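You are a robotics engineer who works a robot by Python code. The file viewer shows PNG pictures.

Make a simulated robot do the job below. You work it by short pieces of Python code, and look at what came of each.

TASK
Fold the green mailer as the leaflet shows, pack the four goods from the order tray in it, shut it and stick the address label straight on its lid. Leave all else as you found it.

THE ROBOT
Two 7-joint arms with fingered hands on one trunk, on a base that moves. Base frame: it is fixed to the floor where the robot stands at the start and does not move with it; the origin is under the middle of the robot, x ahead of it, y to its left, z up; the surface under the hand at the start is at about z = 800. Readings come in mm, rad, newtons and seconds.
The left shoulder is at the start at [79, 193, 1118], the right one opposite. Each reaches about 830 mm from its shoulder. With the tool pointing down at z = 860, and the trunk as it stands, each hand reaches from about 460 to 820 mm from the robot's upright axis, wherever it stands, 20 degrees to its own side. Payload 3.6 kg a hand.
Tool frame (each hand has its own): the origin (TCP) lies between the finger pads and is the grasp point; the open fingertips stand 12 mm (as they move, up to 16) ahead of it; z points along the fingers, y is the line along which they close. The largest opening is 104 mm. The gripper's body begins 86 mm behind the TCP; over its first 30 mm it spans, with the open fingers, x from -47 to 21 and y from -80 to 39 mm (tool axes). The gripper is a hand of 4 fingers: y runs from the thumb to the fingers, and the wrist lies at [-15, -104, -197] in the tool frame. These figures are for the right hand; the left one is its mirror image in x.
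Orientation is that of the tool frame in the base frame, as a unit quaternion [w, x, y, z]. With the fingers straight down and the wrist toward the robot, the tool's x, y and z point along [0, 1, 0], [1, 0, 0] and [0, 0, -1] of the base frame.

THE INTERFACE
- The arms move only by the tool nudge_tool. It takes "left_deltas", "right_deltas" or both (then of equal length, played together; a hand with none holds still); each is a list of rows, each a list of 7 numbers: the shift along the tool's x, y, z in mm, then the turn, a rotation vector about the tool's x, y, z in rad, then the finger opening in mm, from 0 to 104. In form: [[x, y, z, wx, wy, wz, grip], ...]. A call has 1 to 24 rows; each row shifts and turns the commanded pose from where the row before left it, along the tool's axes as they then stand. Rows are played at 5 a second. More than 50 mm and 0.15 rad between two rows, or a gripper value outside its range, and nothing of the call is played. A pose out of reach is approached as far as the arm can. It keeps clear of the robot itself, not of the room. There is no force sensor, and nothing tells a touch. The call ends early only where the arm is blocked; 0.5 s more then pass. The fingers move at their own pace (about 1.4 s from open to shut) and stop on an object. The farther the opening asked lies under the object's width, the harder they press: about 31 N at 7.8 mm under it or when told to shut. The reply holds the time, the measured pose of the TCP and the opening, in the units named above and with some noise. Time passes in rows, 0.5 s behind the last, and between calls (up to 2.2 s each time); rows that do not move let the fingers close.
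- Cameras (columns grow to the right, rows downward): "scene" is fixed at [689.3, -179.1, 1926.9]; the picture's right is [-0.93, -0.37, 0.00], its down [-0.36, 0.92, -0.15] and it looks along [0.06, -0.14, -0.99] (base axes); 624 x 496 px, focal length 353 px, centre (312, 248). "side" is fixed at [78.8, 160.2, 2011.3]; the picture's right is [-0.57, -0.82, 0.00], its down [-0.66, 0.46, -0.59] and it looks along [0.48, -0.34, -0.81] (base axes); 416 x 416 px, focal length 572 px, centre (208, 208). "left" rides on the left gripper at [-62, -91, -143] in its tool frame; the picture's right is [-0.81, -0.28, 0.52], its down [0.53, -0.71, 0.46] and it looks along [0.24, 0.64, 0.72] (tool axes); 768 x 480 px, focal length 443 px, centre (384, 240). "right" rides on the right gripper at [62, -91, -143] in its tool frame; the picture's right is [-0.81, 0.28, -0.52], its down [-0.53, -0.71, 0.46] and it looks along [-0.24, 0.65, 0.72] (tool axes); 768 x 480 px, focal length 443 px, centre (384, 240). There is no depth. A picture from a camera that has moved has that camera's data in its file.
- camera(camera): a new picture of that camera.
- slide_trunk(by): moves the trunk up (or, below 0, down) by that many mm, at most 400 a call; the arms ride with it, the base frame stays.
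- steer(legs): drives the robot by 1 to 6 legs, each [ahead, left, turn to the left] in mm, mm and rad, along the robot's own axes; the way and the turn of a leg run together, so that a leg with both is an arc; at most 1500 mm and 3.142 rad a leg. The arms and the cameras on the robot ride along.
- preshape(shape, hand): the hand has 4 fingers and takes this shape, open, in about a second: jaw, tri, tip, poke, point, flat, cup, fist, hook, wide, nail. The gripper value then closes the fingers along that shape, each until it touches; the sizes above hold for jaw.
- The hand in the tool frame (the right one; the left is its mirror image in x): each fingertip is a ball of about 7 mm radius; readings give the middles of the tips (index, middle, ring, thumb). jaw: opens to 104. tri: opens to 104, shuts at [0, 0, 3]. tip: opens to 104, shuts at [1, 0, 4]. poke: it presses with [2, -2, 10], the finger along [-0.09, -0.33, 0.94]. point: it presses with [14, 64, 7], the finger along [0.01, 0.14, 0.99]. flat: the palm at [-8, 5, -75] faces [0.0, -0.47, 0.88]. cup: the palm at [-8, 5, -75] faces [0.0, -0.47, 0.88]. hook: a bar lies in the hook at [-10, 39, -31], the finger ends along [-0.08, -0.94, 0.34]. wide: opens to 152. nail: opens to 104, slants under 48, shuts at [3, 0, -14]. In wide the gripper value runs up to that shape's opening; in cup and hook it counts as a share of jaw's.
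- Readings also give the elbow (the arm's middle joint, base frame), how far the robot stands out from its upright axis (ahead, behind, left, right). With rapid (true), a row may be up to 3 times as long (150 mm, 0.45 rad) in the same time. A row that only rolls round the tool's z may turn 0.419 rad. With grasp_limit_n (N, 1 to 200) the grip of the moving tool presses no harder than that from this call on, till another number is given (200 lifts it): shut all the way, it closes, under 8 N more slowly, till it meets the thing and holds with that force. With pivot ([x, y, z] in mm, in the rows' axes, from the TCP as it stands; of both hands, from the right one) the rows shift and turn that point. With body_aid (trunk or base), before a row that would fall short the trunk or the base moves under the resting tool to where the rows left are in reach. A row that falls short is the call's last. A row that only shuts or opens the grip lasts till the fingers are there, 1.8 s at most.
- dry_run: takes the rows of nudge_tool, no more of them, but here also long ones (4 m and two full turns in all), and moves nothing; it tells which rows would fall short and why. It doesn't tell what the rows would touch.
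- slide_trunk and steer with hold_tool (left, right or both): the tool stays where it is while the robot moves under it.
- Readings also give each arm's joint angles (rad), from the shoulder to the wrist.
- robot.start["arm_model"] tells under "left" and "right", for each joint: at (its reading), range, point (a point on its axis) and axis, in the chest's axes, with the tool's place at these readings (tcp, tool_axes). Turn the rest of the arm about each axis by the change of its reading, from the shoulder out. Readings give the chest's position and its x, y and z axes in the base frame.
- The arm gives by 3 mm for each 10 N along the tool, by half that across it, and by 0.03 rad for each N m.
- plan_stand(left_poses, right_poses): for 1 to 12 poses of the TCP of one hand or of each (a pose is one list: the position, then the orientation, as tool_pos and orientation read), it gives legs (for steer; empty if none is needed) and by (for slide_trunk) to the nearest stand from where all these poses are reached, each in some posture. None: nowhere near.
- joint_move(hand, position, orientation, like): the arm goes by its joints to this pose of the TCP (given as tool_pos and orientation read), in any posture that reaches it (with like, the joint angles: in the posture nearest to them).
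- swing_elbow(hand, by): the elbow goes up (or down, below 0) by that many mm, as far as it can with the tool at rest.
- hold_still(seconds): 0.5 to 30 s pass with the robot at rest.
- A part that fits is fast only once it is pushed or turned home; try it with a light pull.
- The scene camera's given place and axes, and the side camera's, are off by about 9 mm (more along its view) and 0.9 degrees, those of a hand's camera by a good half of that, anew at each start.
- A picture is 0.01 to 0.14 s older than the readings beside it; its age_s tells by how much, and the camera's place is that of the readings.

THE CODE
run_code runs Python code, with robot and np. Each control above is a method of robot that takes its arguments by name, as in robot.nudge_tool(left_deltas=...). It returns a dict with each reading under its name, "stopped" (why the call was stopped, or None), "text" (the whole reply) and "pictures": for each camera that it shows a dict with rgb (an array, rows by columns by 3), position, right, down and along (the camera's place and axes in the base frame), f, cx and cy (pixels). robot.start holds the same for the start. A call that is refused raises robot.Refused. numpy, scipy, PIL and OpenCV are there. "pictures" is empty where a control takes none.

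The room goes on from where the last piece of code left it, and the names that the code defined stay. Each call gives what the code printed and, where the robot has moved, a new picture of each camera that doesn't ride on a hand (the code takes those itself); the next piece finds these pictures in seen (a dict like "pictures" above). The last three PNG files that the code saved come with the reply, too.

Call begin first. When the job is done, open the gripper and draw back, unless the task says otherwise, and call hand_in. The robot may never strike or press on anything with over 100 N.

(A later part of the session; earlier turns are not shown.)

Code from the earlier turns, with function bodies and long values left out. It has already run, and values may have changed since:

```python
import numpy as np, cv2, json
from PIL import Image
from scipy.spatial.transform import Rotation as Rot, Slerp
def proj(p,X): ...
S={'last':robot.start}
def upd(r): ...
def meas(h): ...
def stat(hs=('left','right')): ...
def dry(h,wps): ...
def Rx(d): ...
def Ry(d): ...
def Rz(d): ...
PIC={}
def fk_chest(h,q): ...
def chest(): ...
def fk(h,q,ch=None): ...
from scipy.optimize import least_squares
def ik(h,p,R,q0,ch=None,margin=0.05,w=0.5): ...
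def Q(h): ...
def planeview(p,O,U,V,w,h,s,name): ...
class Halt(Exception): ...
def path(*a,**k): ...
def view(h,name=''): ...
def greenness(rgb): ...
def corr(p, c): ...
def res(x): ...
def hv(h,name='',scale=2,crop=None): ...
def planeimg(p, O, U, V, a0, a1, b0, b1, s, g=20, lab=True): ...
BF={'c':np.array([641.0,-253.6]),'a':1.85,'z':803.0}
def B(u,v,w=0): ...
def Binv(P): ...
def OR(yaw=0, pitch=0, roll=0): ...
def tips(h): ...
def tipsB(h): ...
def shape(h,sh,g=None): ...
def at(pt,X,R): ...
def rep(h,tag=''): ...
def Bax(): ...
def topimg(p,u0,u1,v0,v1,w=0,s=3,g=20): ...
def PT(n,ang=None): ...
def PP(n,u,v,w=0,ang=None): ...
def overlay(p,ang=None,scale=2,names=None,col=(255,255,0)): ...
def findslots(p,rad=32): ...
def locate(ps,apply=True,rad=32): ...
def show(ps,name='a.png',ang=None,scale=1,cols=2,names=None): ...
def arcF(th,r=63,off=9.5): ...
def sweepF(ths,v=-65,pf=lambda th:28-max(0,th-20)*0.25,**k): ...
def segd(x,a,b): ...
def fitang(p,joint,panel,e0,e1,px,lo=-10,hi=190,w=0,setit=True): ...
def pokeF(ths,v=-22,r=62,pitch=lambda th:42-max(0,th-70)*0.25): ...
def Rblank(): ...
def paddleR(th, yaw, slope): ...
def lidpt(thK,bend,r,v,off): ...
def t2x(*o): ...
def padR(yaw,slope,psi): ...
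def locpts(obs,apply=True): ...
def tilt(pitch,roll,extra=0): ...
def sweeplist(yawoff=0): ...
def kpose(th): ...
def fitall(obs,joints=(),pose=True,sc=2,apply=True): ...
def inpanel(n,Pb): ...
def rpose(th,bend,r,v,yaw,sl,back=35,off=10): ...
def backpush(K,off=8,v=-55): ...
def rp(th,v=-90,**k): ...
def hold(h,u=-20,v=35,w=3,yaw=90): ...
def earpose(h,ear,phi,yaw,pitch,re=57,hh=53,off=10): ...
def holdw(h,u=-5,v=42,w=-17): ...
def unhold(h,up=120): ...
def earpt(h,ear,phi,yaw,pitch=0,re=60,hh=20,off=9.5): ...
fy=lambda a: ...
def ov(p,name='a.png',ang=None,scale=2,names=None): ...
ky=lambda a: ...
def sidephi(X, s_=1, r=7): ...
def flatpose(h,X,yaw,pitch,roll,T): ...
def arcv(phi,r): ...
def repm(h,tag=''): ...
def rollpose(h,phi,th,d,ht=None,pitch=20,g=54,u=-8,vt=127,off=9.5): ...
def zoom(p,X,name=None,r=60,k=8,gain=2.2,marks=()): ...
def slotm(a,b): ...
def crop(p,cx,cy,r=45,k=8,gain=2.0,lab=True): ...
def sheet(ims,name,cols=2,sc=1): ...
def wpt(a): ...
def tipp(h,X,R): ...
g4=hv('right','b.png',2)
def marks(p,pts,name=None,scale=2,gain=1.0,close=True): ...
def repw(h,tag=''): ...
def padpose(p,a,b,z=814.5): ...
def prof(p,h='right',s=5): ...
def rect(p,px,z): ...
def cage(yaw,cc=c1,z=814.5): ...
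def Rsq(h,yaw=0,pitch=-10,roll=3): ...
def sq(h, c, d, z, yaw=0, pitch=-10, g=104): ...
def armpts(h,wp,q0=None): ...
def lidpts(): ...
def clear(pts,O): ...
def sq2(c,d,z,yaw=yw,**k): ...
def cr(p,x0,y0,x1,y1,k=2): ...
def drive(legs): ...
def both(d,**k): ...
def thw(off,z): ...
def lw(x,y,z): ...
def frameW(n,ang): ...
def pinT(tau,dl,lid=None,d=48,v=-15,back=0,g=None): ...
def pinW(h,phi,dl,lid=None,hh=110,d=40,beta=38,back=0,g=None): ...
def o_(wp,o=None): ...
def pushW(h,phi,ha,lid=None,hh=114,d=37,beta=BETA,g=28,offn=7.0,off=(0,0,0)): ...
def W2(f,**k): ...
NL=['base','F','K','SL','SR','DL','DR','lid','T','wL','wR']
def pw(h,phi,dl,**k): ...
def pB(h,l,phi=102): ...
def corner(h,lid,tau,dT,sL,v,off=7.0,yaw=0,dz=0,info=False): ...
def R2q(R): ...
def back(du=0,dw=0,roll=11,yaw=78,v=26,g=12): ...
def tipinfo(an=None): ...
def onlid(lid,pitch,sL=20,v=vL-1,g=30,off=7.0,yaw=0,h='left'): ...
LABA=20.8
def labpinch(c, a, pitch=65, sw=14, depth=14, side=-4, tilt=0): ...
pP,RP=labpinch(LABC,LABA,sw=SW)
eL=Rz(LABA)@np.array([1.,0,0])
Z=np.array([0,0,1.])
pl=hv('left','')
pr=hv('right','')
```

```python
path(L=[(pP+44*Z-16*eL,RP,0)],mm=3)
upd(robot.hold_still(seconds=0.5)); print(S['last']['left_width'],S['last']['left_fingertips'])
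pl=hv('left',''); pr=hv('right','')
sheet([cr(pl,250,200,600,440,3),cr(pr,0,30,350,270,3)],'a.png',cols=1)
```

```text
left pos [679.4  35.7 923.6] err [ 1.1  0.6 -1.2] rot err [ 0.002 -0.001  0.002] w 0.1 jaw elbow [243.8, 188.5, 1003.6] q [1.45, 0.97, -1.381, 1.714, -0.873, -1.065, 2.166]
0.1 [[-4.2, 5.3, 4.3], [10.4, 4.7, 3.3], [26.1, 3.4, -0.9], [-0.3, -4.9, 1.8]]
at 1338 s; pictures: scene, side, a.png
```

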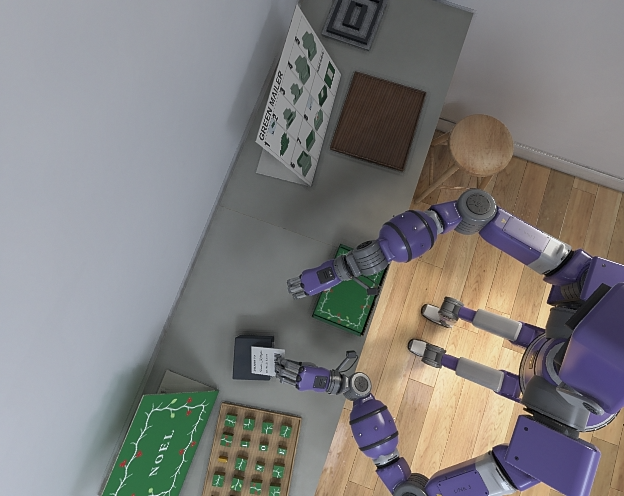

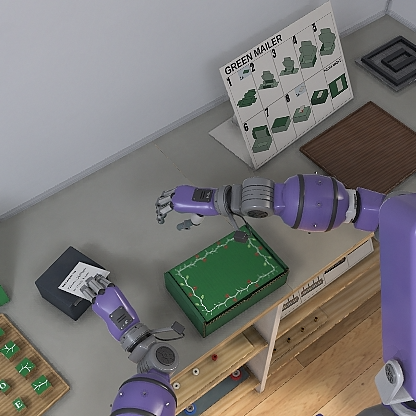

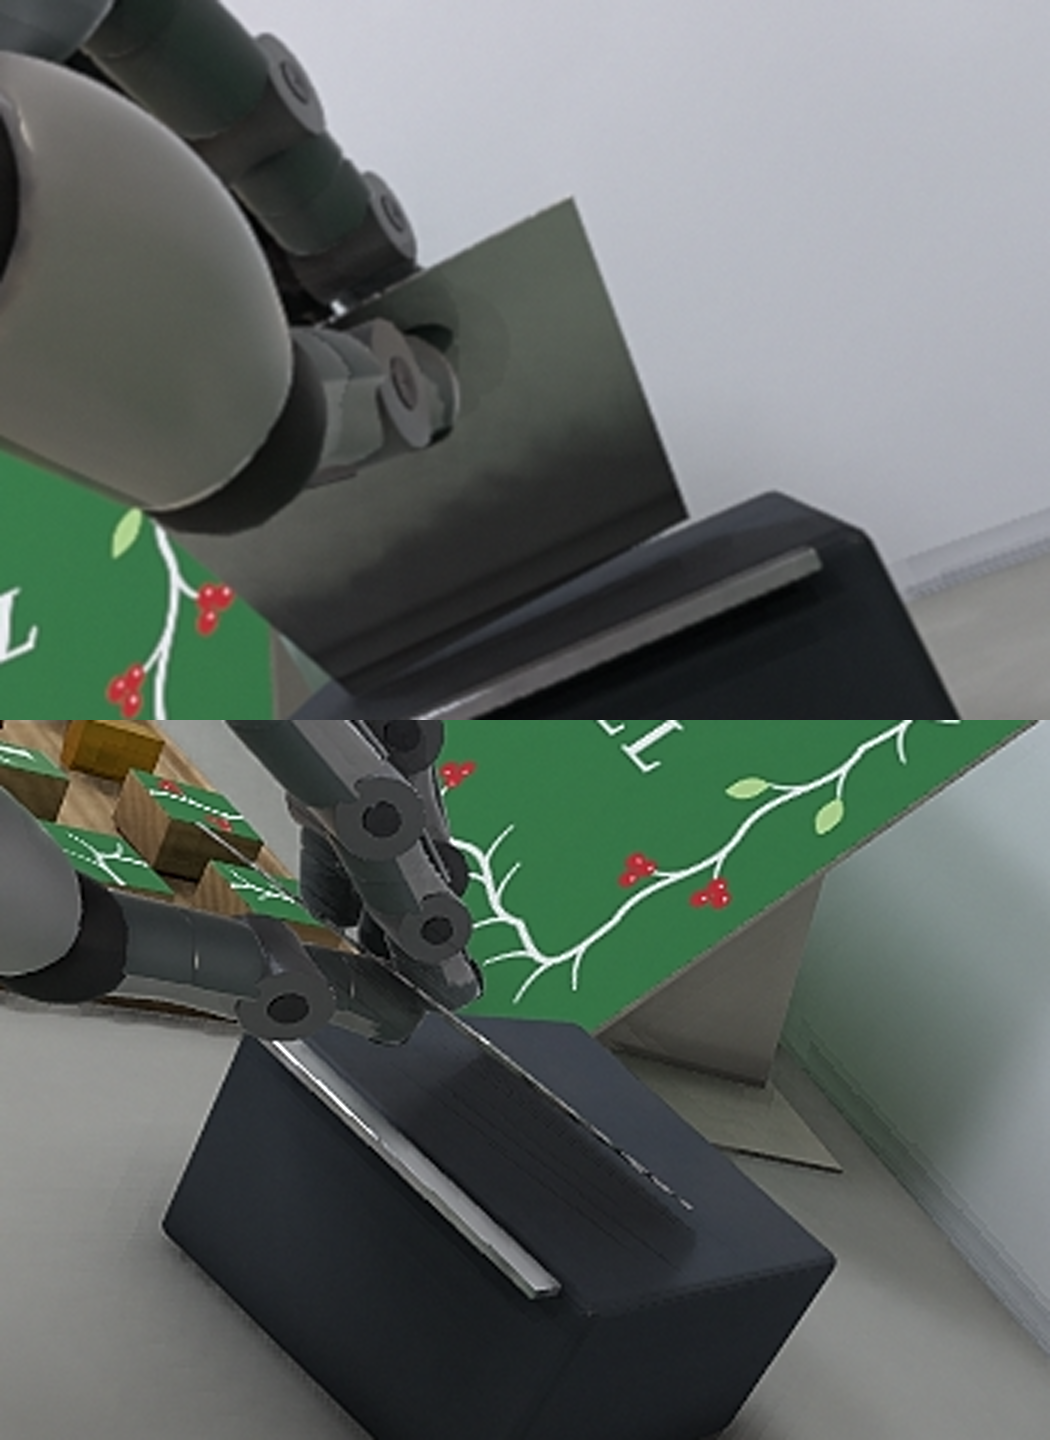

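```python
pl_a=pl
path(L=[(pP+56*Z-16*eL,RP,0)],mm=2)
upd(robot.hold_still(seconds=0.5)); print(S['last']['left_width'],S['last']['left_fingertips'])
pl=hv('left',''); pr=hv('right','')
sheet([cr(pl,250,200,600,480,3),cr(pr,0,30,350,270,3)],'a.png',cols=1)
```

```text
left pos [677.3  35.8 936.1] err [-1.   0.7 -0.7] rot err [ 0.     0.002 -0.001] w 0.1 jaw elbow [241.4, 191.6, 1012.2] q [1.461, 0.986, -1.367, 1.742, -0.846, -1.058, 2.138]
0.1 [[-4.2, 5.3, 4.3], [10.4, 4.7, 3.3], [26.1, 3.4, -0.9], [-0.4, -5.1, 1.9]]
at 1340 s; pictures: scene, side, a.png
```

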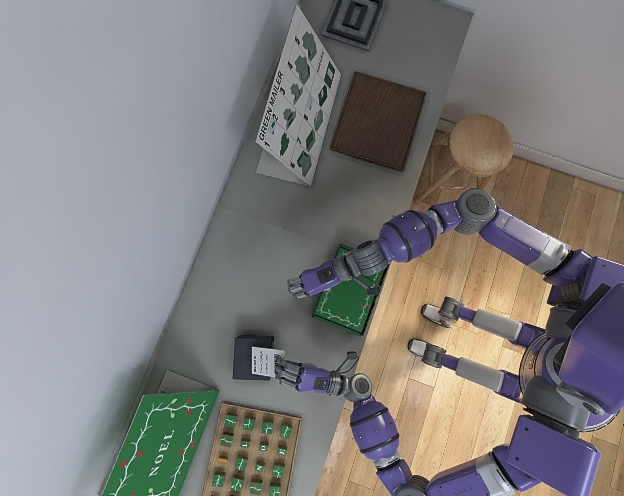

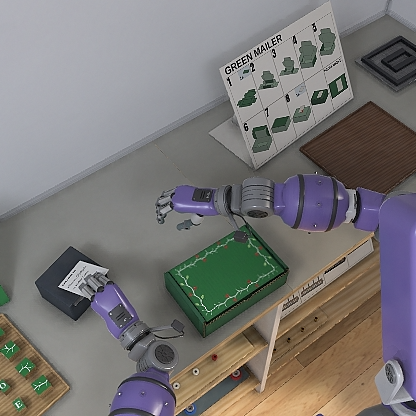

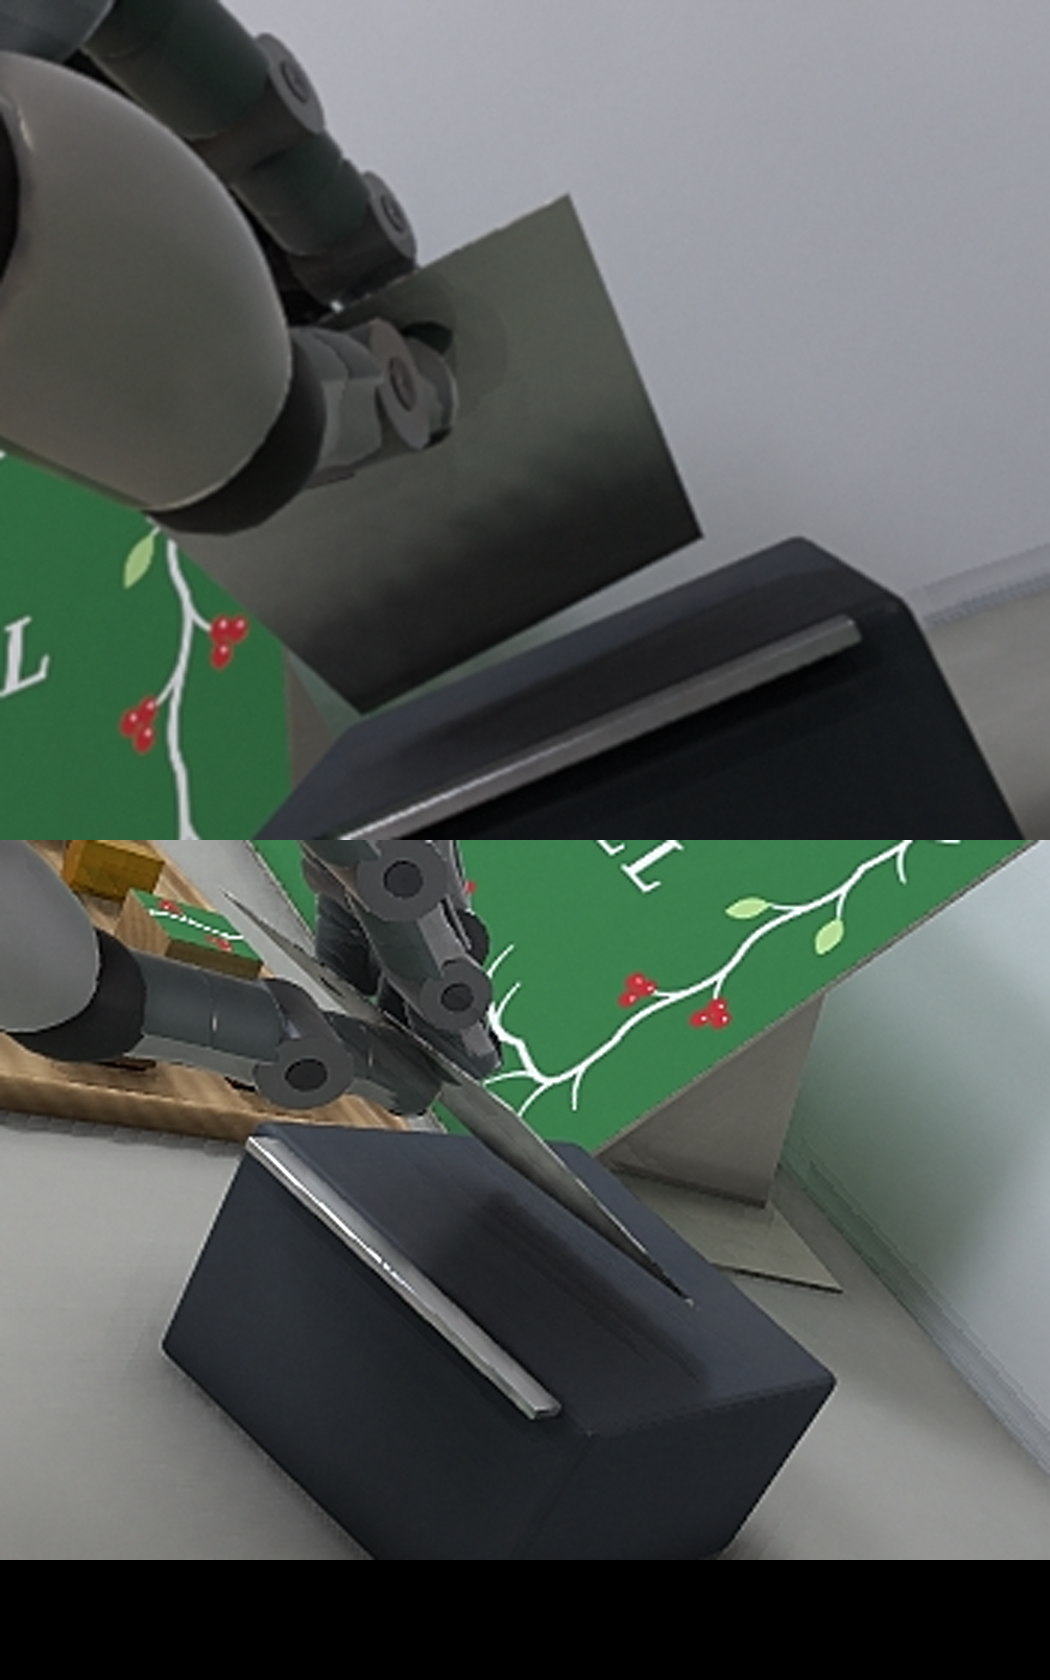

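```python
pl_b=pl
upd(robot.hold_still(seconds=3)); print(S['last']['left_width'],S['last']['left_fingertips'])
pl=hv('left',''); pr=hv('right','')
sheet([cr(pl_b,300,240,520,460,4),cr(pl,300,240,520,460,4)],'a.png',cols=2)
Image.fromarray(cr(pr,40,20,280,220,5)).save('b.png')
```

```text
0.1 [[-4.2, 5.3, 4.3], [10.4, 4.7, 3.3], [26.1, 3.4, -0.9], [-0.4, -5.1, 1.9]]
at 1343 s; pictures: scene, side, a.png, b.png
```

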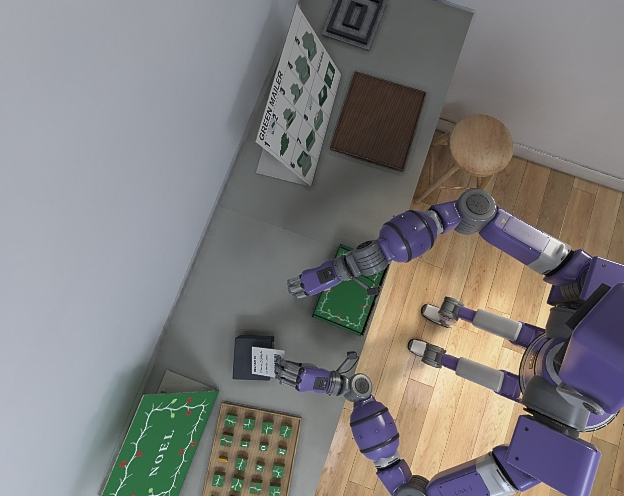

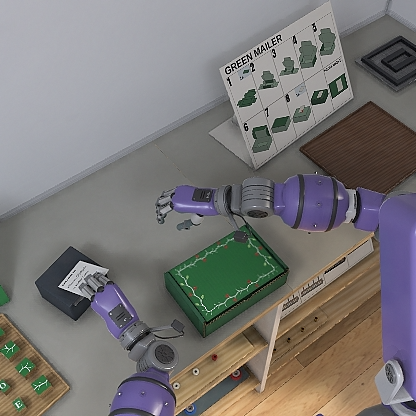

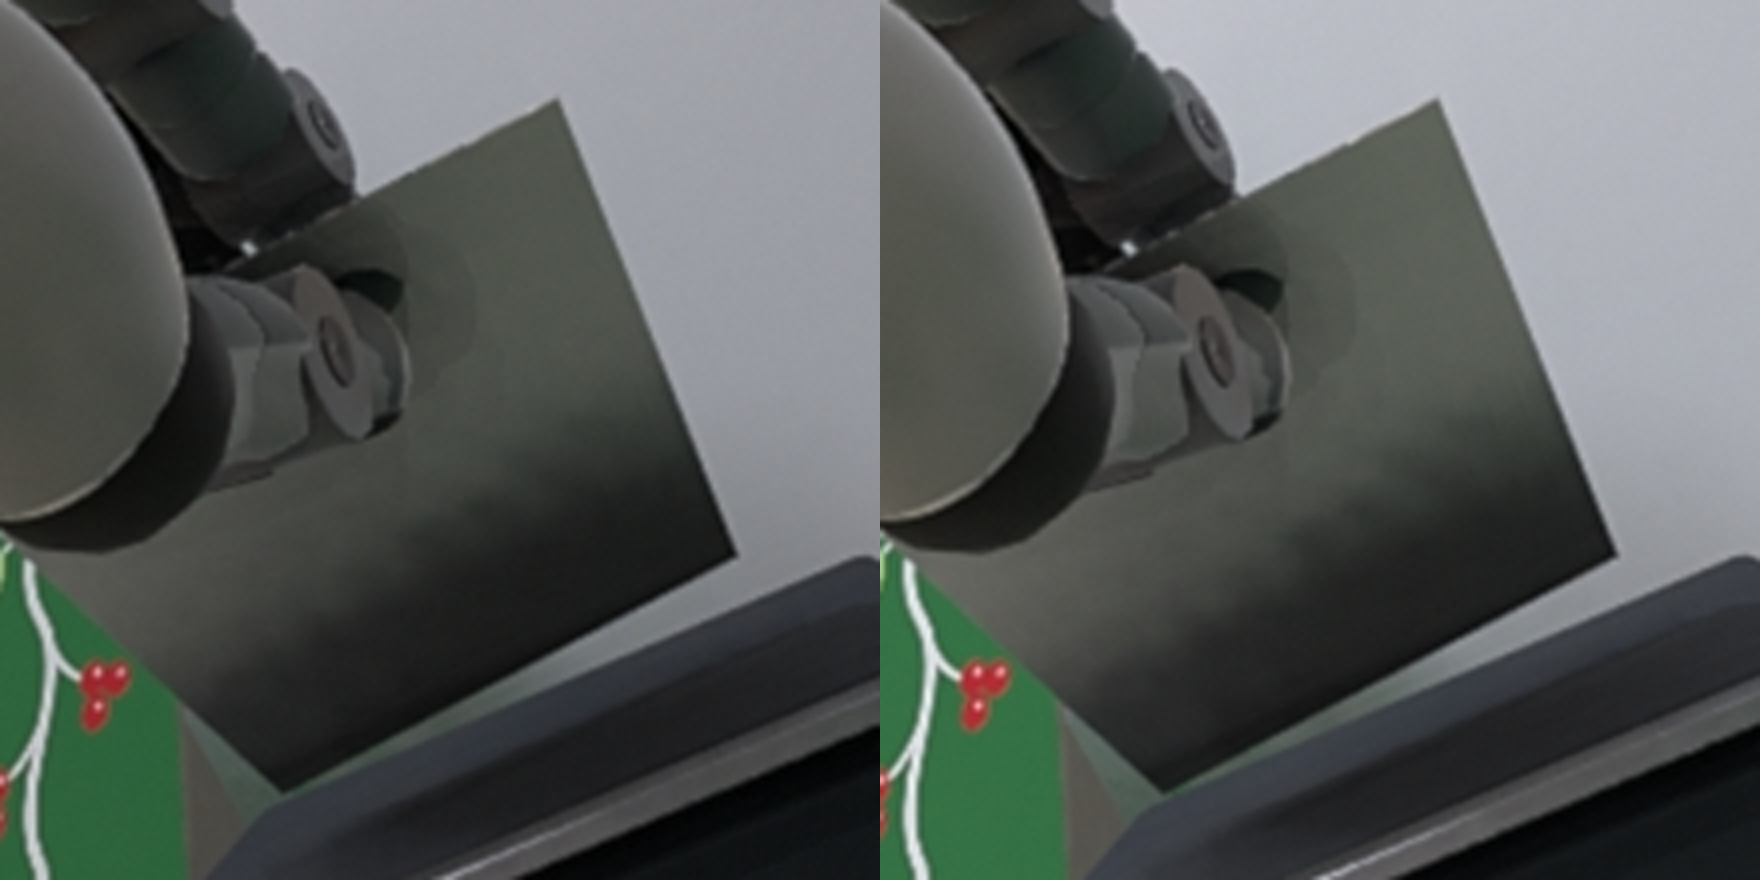

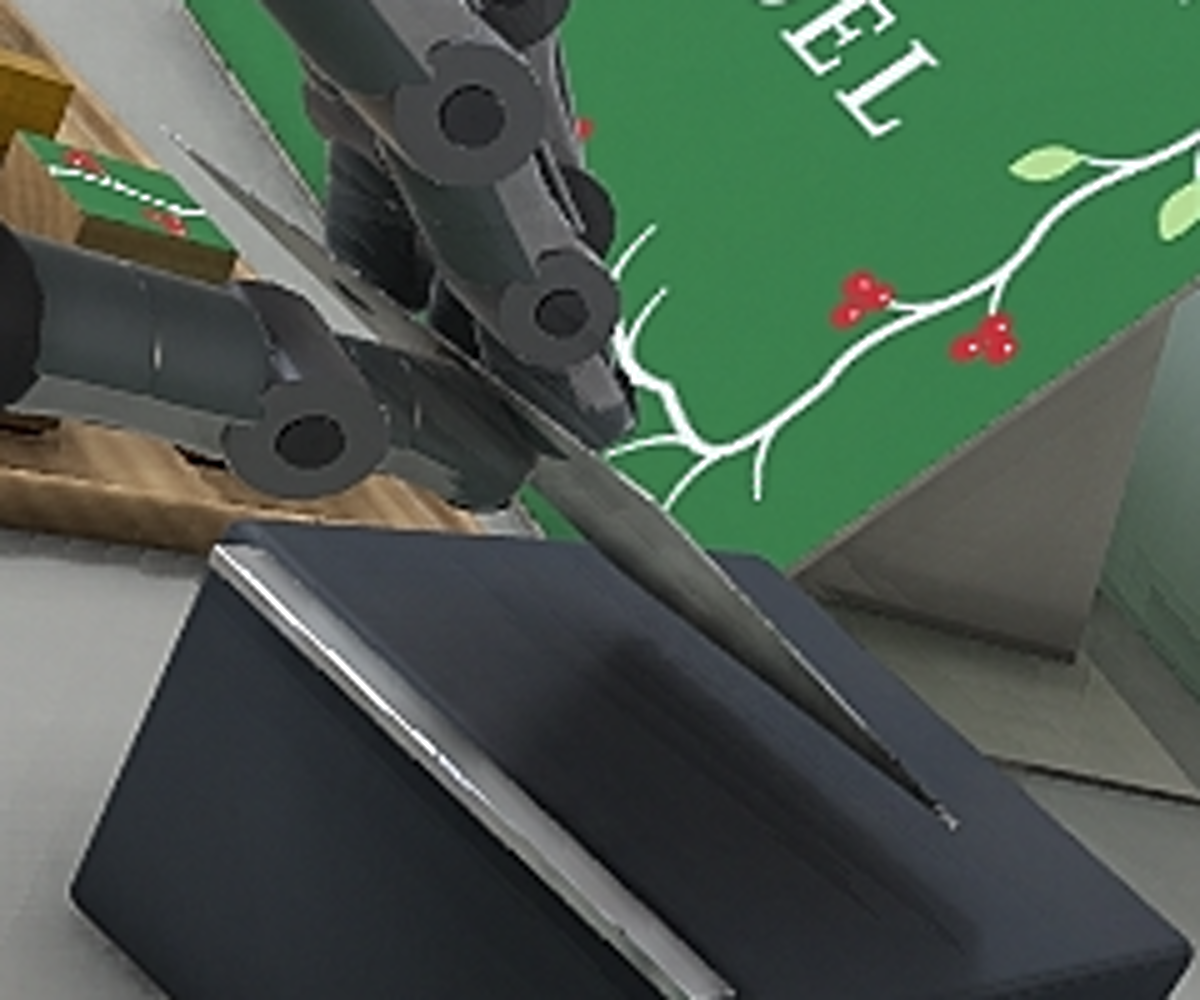

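```python
LL,LW=113.5,76
LC={'NR':(-1,-1),'FR':(1,-1),'FL':(1,1),'NL':(-1,1)}
def lcorner(c,M,n): return c+M@np.array([LC[n][0]*LL/2,LC[n][1]*LW/2,0])
def fitlab(obs,c0,M0,lines=(),prior=None):
    def un(x): return c0+x[:3], Rot.from_rotvec(x[3:]).as_matrix()@M0
    def f(x):
        c,M=un(x); r=[w*(proj(p,lcorner(c,M,n))-np.array(px)) for p,n,px,w in obs]
        r=list(np.ravel(r))
        for p,n1,n2,px,w in lines:
            a=proj(p,lcorner(c,M,n1)); b=proj(p,lcorner(c,M,n2)); d=(b-a)/np.linalg.norm(b-a)
            r.append(w*(d[0]*(px[1]-a[1])-d[1]*(px[0]-a[0])))
        if prior is not None: r+=list(prior(c,M))
        return np.array(r)
    s=least_squares(f,np.zeros(6)); c,M=un(s.x)
    print('c',c.round(1),'ypr',Rot.from_matrix(M).as_euler('ZYX',degrees=True).round(1),'res',s.fun.round(1))
    return c,M
Pm,Rm=meas('left')
c0=Pm+np.array([40,15,-22]); M0=Rz(LABA)@Ry(27)
oL=[(pl,'NR',(439.75,264.25),1),(pl,'FR',(484.5,378.75),1),(pl,'FL',(370.25,438.25),1)]
lL=[(pl,'NL','FL',(312.5,386.3),1),(pl,'NL','NR',(366,302),1)]
c,M=fitlab(oL,c0,M0,lL)
c,M=fitlab(oL+[(pr,'NL',(73,45.6),.3),(pr,'FR',(231.6,185.6),.3)],c0,M0,lL)
ct=Rm.T@(c-Pm); Mt=Rm.T@M
print(ct.round(1)); print(Mt.round(3))
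print('tips in label frame',((tips('left')-c)@M).round(1))
for n in LC: print(n,lcorner(c,M,n).round(1))
```

```text
c [712.4  52.7 914.6] ypr [21.1 30.  -4.2] res [-0.2 -0.1  0.3 -0.1 -0.4  0.1  0.2 -0.3]
c [712.1  52.5 914.5] ypr [21.1 29.9 -4.2] res [-0.  -0.1  0.4 -0.1 -0.4  0.2  0.1 -1.1  1.1  0.   0.  -0.3]
[13.5 -3.3 41.8]
[[ 0.245  0.965  0.094]
 [-0.086 -0.075  0.993]
 [ 0.966 -0.251  0.064]]
tips in label frame [[-41.3  -8.3   4.4]
 [-38.7   6.1   5.1]
 [-38.8  22.4   5.1]
 [-41.8  -3.3  -5.7]]
NR [681.2  -0.1 945.2]
FR [772.9  35.4 888.6]
FL [743.  105.1 883.8]
NL [651.3  69.6 940.4]
at 1343 s; pictures: none, as the robot has not moved
```

```python
path(L=[(pP+95*Z-16*eL,RP,0)],mm=5)
print(dry('right',[(np.array([660,-300,1000.]),OR(48,22),30),(B(10,-215,190),OR(55,15),30)]))
path(Rr=[(np.array([660,-300,1000.]),OR(48,22),30),(B(10,-215,190),OR(55,15),30)],mm=20)
upd(robot.hold_still(seconds=0.5))
pr=hv('right','r.png'); ov(pr,'a.png',names=NL)
```

```text
left pos [677.8  35.7 976.2] err [-0.5  0.6  0.4] rot err [0.001 0.    0.001] w 0.1 jaw elbow [239.9, 199.4, 1026.7] q [1.506, 1.026, -1.319, 1.826, -0.747, -1.038, 2.035]
every row is in reach
right fingertips at the last pose, as now bent (base frame): [[595.0, -421.0, 994.0], [609.0, -430.0, 994.0], [622.0, -440.0, 998.0], [575.0, -460.0, 984.0]]
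{'stopped': None, 'text': 'every row is in reach\nright fingertips at the last pose, as now bent (base frame): [[595.0, -421.0, 994.0], [609.0, -430.0, 994.0], [622.0, -440.0, 998.0], [575.0, -460.0, 984.0]]', 'every row is in reach': '', 'right fingertips at the last pose, as now bent (base frame)': [[595.0, -421.0, 994.0], [609.0, -430.0, 994.0], [622.0, -440.0, 998.0], [575.0, -460.0, 984.0]], 'pictures': {}}
right pos [ 587.7 -442.2  992.8] err [ 0.8  0.5 -0.2] rot err [-0.004 -0.001 -0.001] w 28.5 jaw elbow [257.7, -693.5, 1100.7] q [1.922, 1.047, -1.197, 1.614, 1.904, -0.969, -0.541]
at 1350 s; pictures: scene, side, r.png, a.png
```

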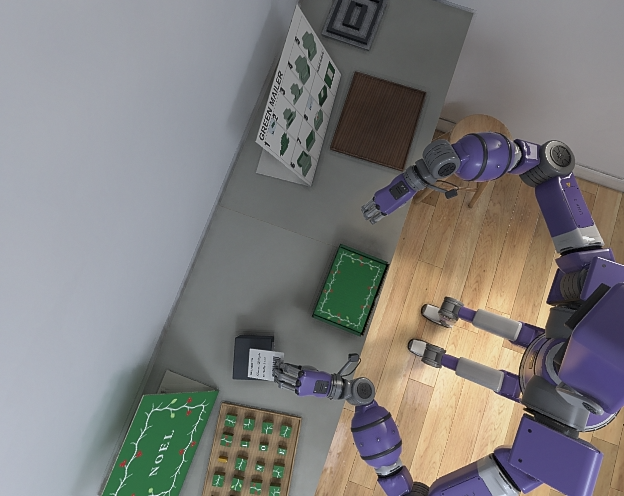

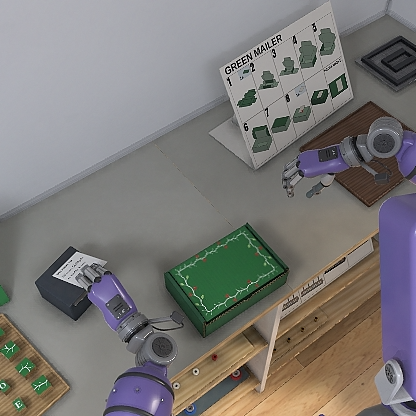

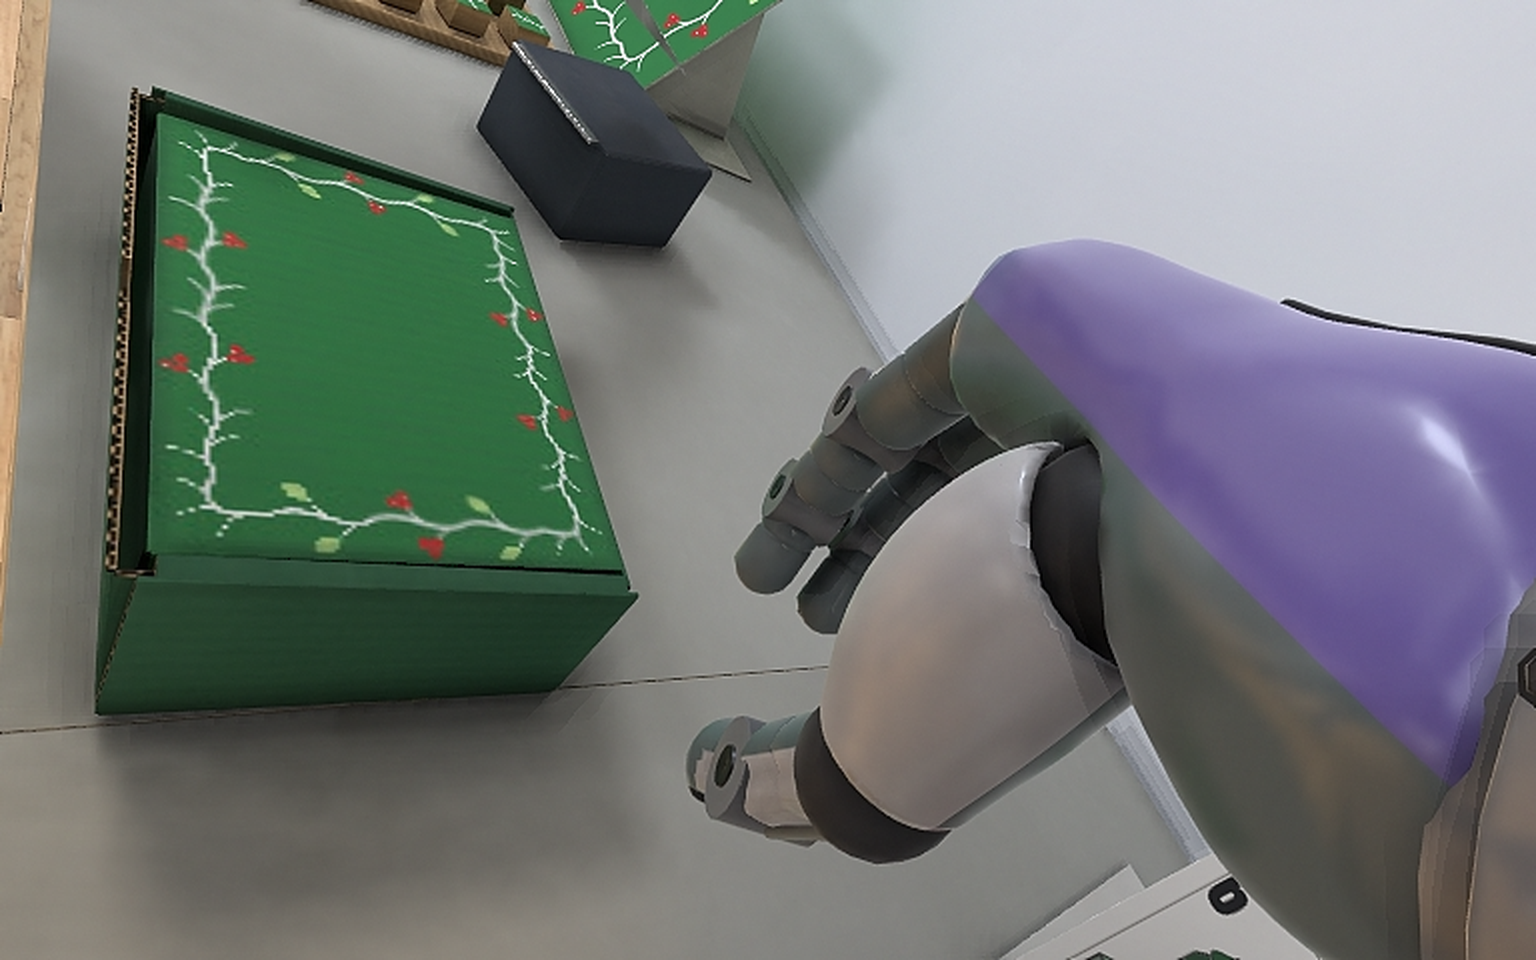

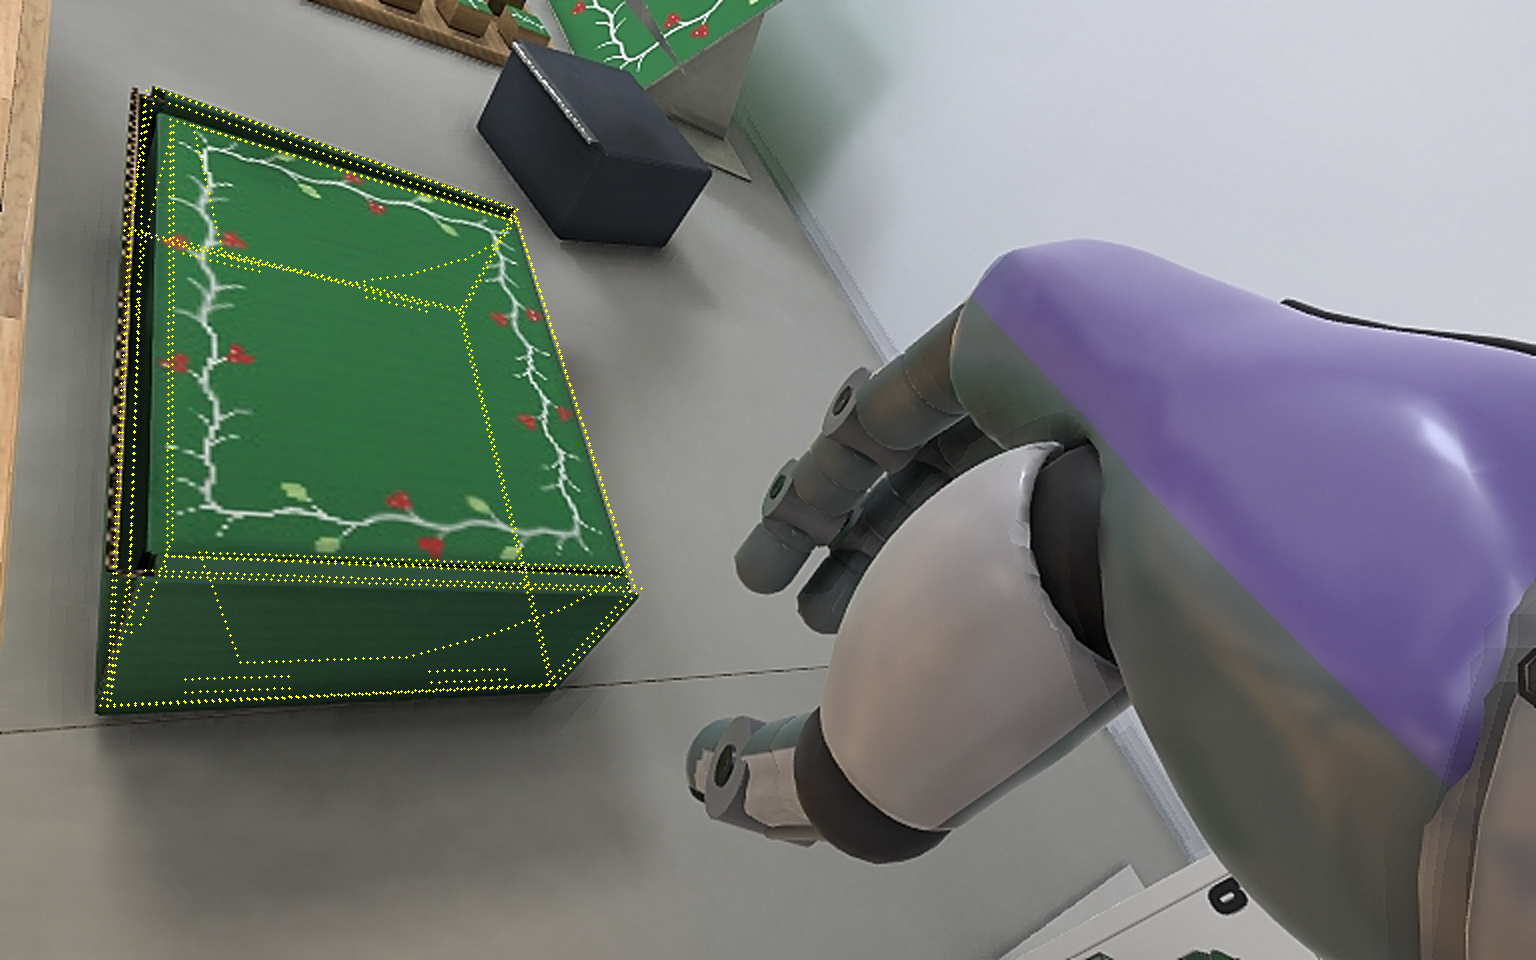

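```python
prBox=pr
Image.fromarray(topimg(pr,-100,100,-135,135,w=72.5,s=4,g=10)).save('a.png')
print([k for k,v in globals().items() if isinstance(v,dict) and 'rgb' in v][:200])
import os; print([f for f in os.listdir('.') if f.endswith('.png')])
```

```text
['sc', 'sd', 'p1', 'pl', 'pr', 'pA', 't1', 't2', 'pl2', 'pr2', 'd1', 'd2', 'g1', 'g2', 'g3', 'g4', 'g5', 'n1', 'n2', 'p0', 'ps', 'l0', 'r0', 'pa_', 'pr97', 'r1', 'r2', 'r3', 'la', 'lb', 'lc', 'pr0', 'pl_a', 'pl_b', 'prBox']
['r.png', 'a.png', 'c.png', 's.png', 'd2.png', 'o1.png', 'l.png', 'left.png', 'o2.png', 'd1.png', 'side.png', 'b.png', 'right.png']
at 1350 s; pictures: a.png
```

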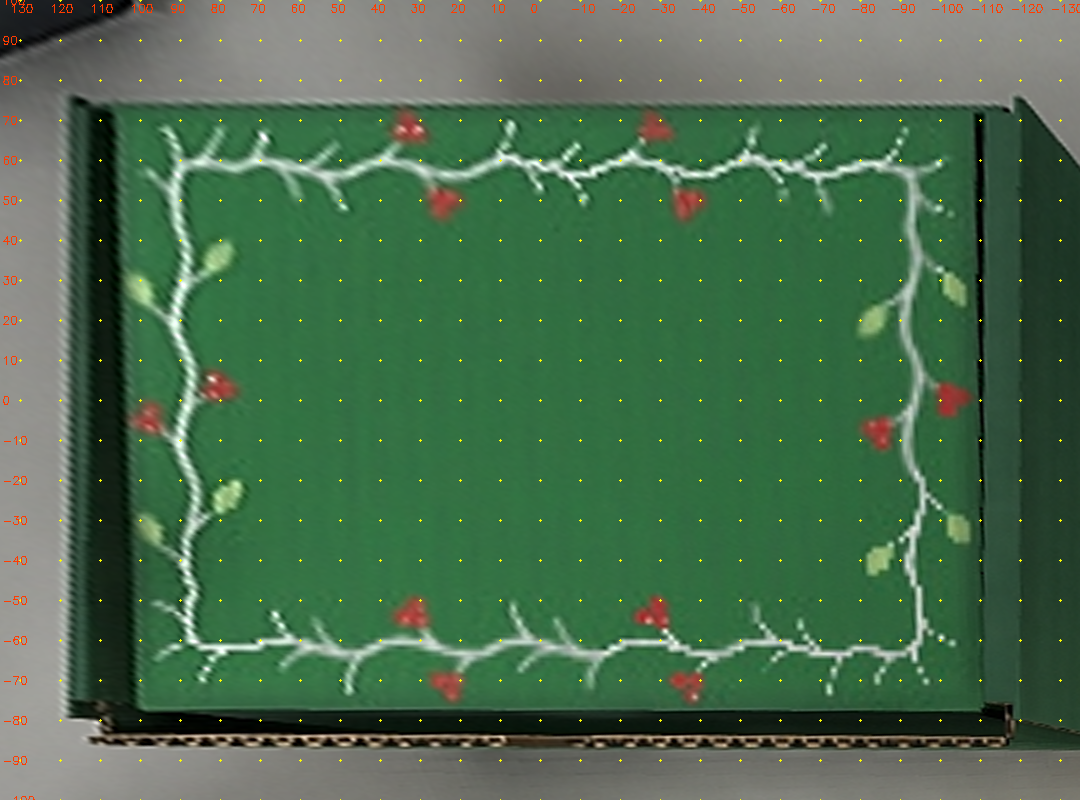

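```python
ims=[]
for k in ['p1','pA','t1','t2','g1','g2','g3','g4','g5','n1','n2','la','lb','lc','p0','ps']:
    im=np.asarray(globals()[k]['rgb']).astype(np.uint8); im=cv2.resize(im,(384,240)).copy(); cv2.putText(im,k,(5,20),0,0.7,(255,0,0),2); ims.append(im)
sheet(ims,'a.png',cols=4)
print(list(PIC.keys()))
```

```text
['right', 'leaf2', 'tray1', 'tray2', 'bl1', 'left']
at 1350 s; pictures: a.png
```

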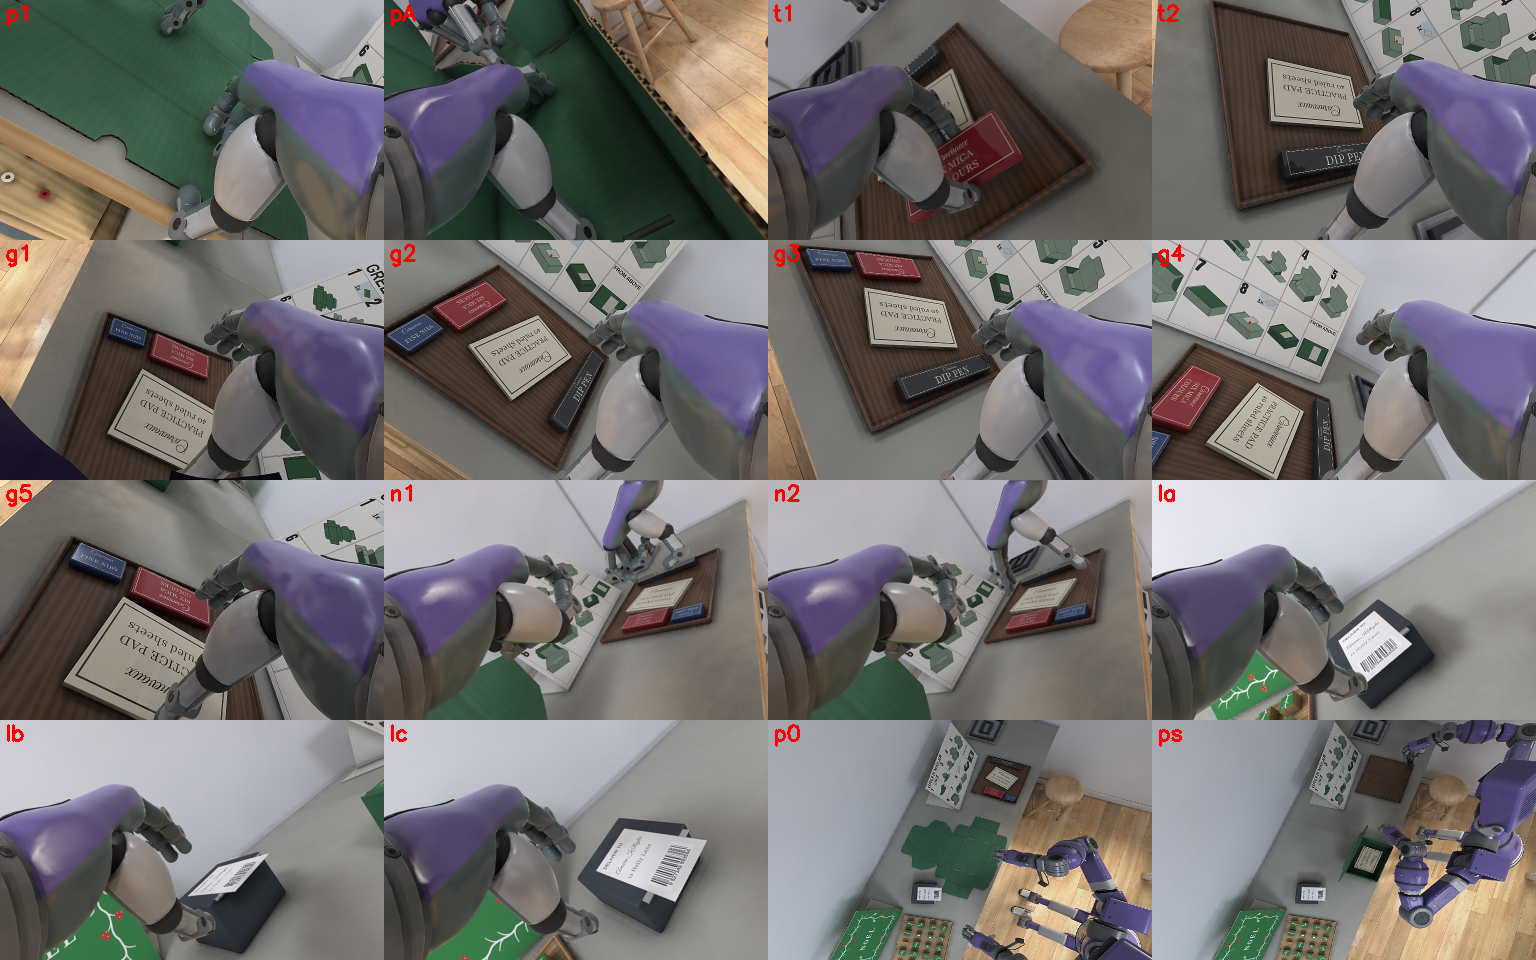

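```python
sheet([cr(g4,120,60,400,300,4)],'a.png',cols=1)
Image.fromarray(cr(PIC['leaf2'],0,0,768,480,2)).save('b.png')
```

```text
at 1350 s; pictures: a.png, b.png
```

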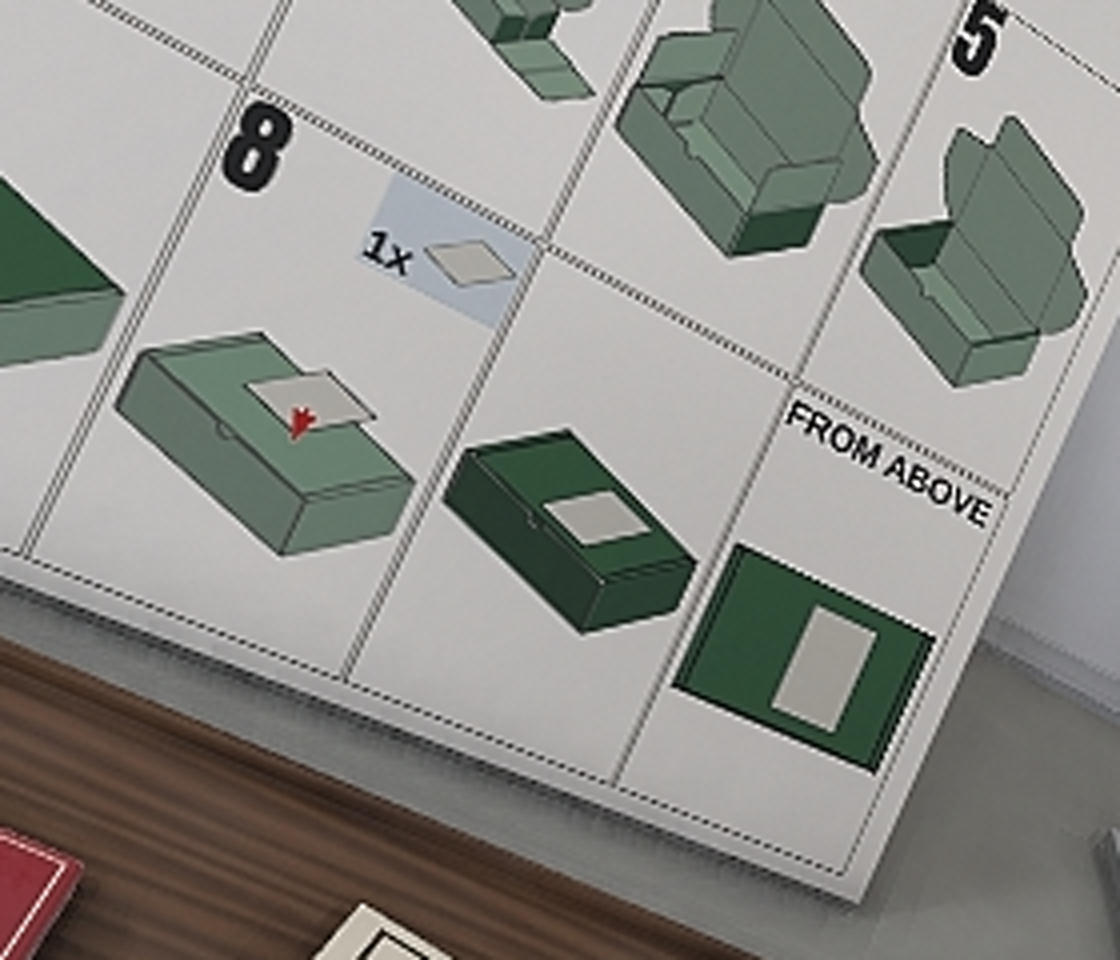

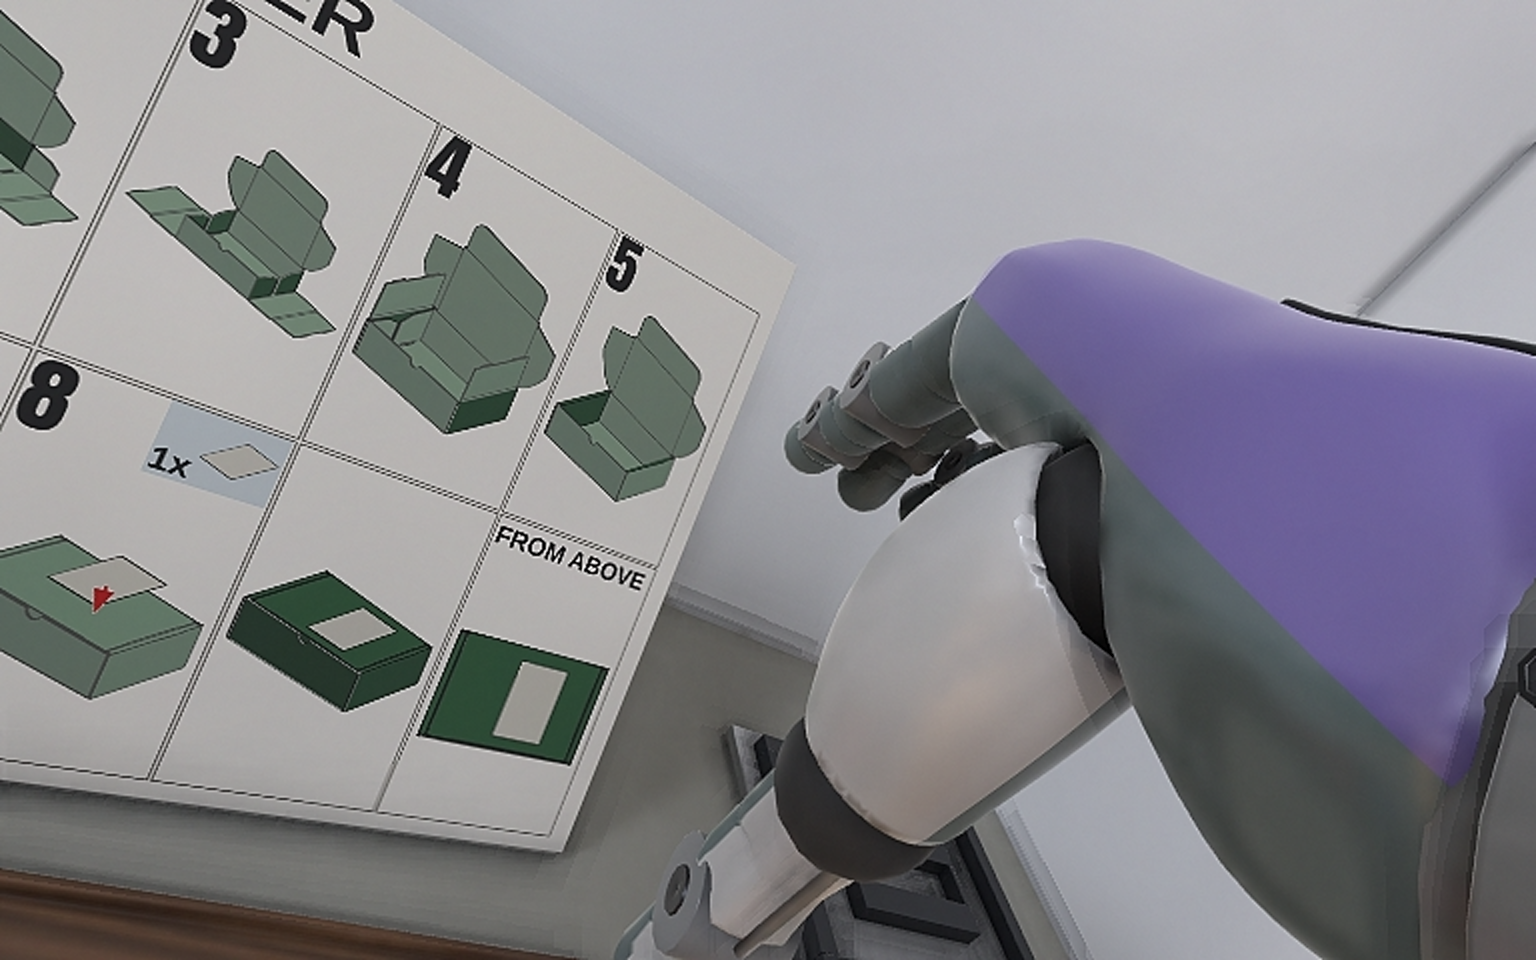

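```python
def handfor(far,tilt,yaw=0,roll=0):
    # far: (u,v,w) of the middle of the label's far edge
    M=Rz(BF['a']+yaw)@Ry(tilt)@Rx(roll); c=B(*far)-M@np.array([LL/2,0,0])
    R=M@Mt.T; return c-R@ct,R
TU,TV=-2+LL/2,-19.7
p1_,R1_=handfor((TU,TV,118),27)
print(p1_.round(1),R1_.round(3))
p2_,R2_=handfor((TU,TV,73),27)
r=dry('left',[(p1_+[0,0,15],R1_,0),(p1_,R1_,0),(p2_,R2_,0),(p2_+[-10,0,-32],R2_,0),(p2_+[-60,0,-32],R2_,0),(p2_+[-90,0,40],R2_,0)])
```

```text
[ 537.3 -251.2  966.1] [[ 0.239  0.376  0.895]
 [ 0.971 -0.067 -0.232]
 [-0.027  0.924 -0.381]]
every row is in reach
left fingertips at the last pose, as now bent (base frame): [[451.0, -257.0, 963.0], [456.0, -241.0, 964.0], [455.0, -225.0, 964.0], [447.0, -250.0, 954.0]]
at 1350 s; pictures: scene, side
```

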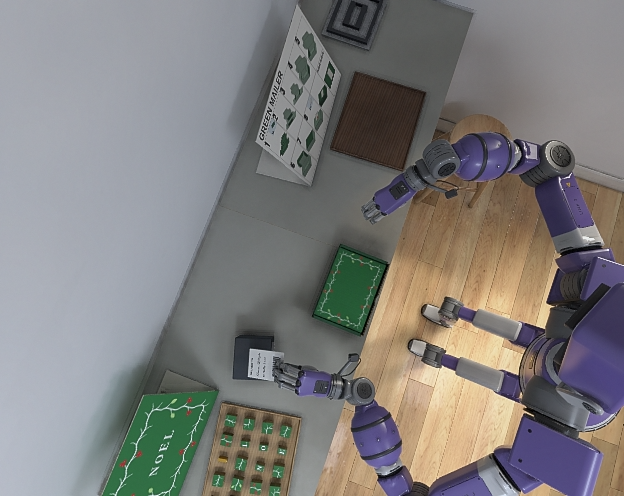

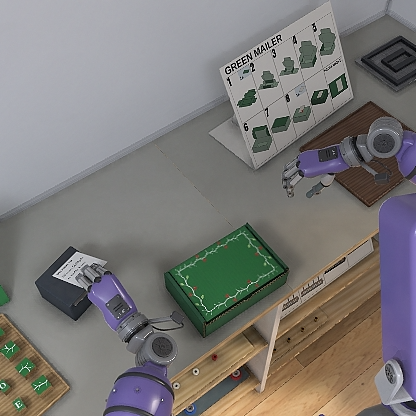

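```python
path(L=[(p1_+[0,0,15],R1_,0),(p1_,R1_,0)],mm=12,rad=0.03)
upd(robot.hold_still(seconds=0.7)); stat(('left',)); print(S['last']['left_fingertips'])
def drawlab(p,c,M,k=2,col=(255,0,0),im=None):
    im=cr(p,0,0,768,480,k).copy() if im is None else im
    for n in LC:
        q=proj(p,lcorner(c,M,n))*k; cv2.circle(im,(int(q[0]),int(q[1])),4,col,1)
    return im
def labnow():
    P,R=meas('left'); return P+R@ct,R@Mt
pl=hv('left',''); pr=hv('right','')
c,M=labnow()
Image.fromarray(drawlab(pl,c,M)).save('l.png'); Image.fromarray(drawlab(pr,c,M)).save('r.png')
```

```text
left pos [ 537.4 -252.   965.4] err [ 0.1 -0.8 -0.7] rot err [ 0.004 -0.004 -0.002] w 0.1 jaw elbow [297.2, 104.3, 954.1] q [1.436, 0.618, -1.527, 2.178, -0.916, -1.311, 1.642]
left pos [ 537.3 -252.   965.6] err [-0.  -0.8 -0.5] rot err [ 0.004 -0.004 -0.002] w 0.1 jaw elbow [297.2, 104.3, 954.1] q [1.436, 0.618, -1.527, 2.178, -0.916, -1.312, 1.641]
[[-8.0, 5.2, 3.8], [10.5, 5.2, 3.6], [27.2, 3.8, -0.4], [-1.2, -5.0, 1.2]]
at 1357 s; pictures: scene, side, l.png, r.png
```

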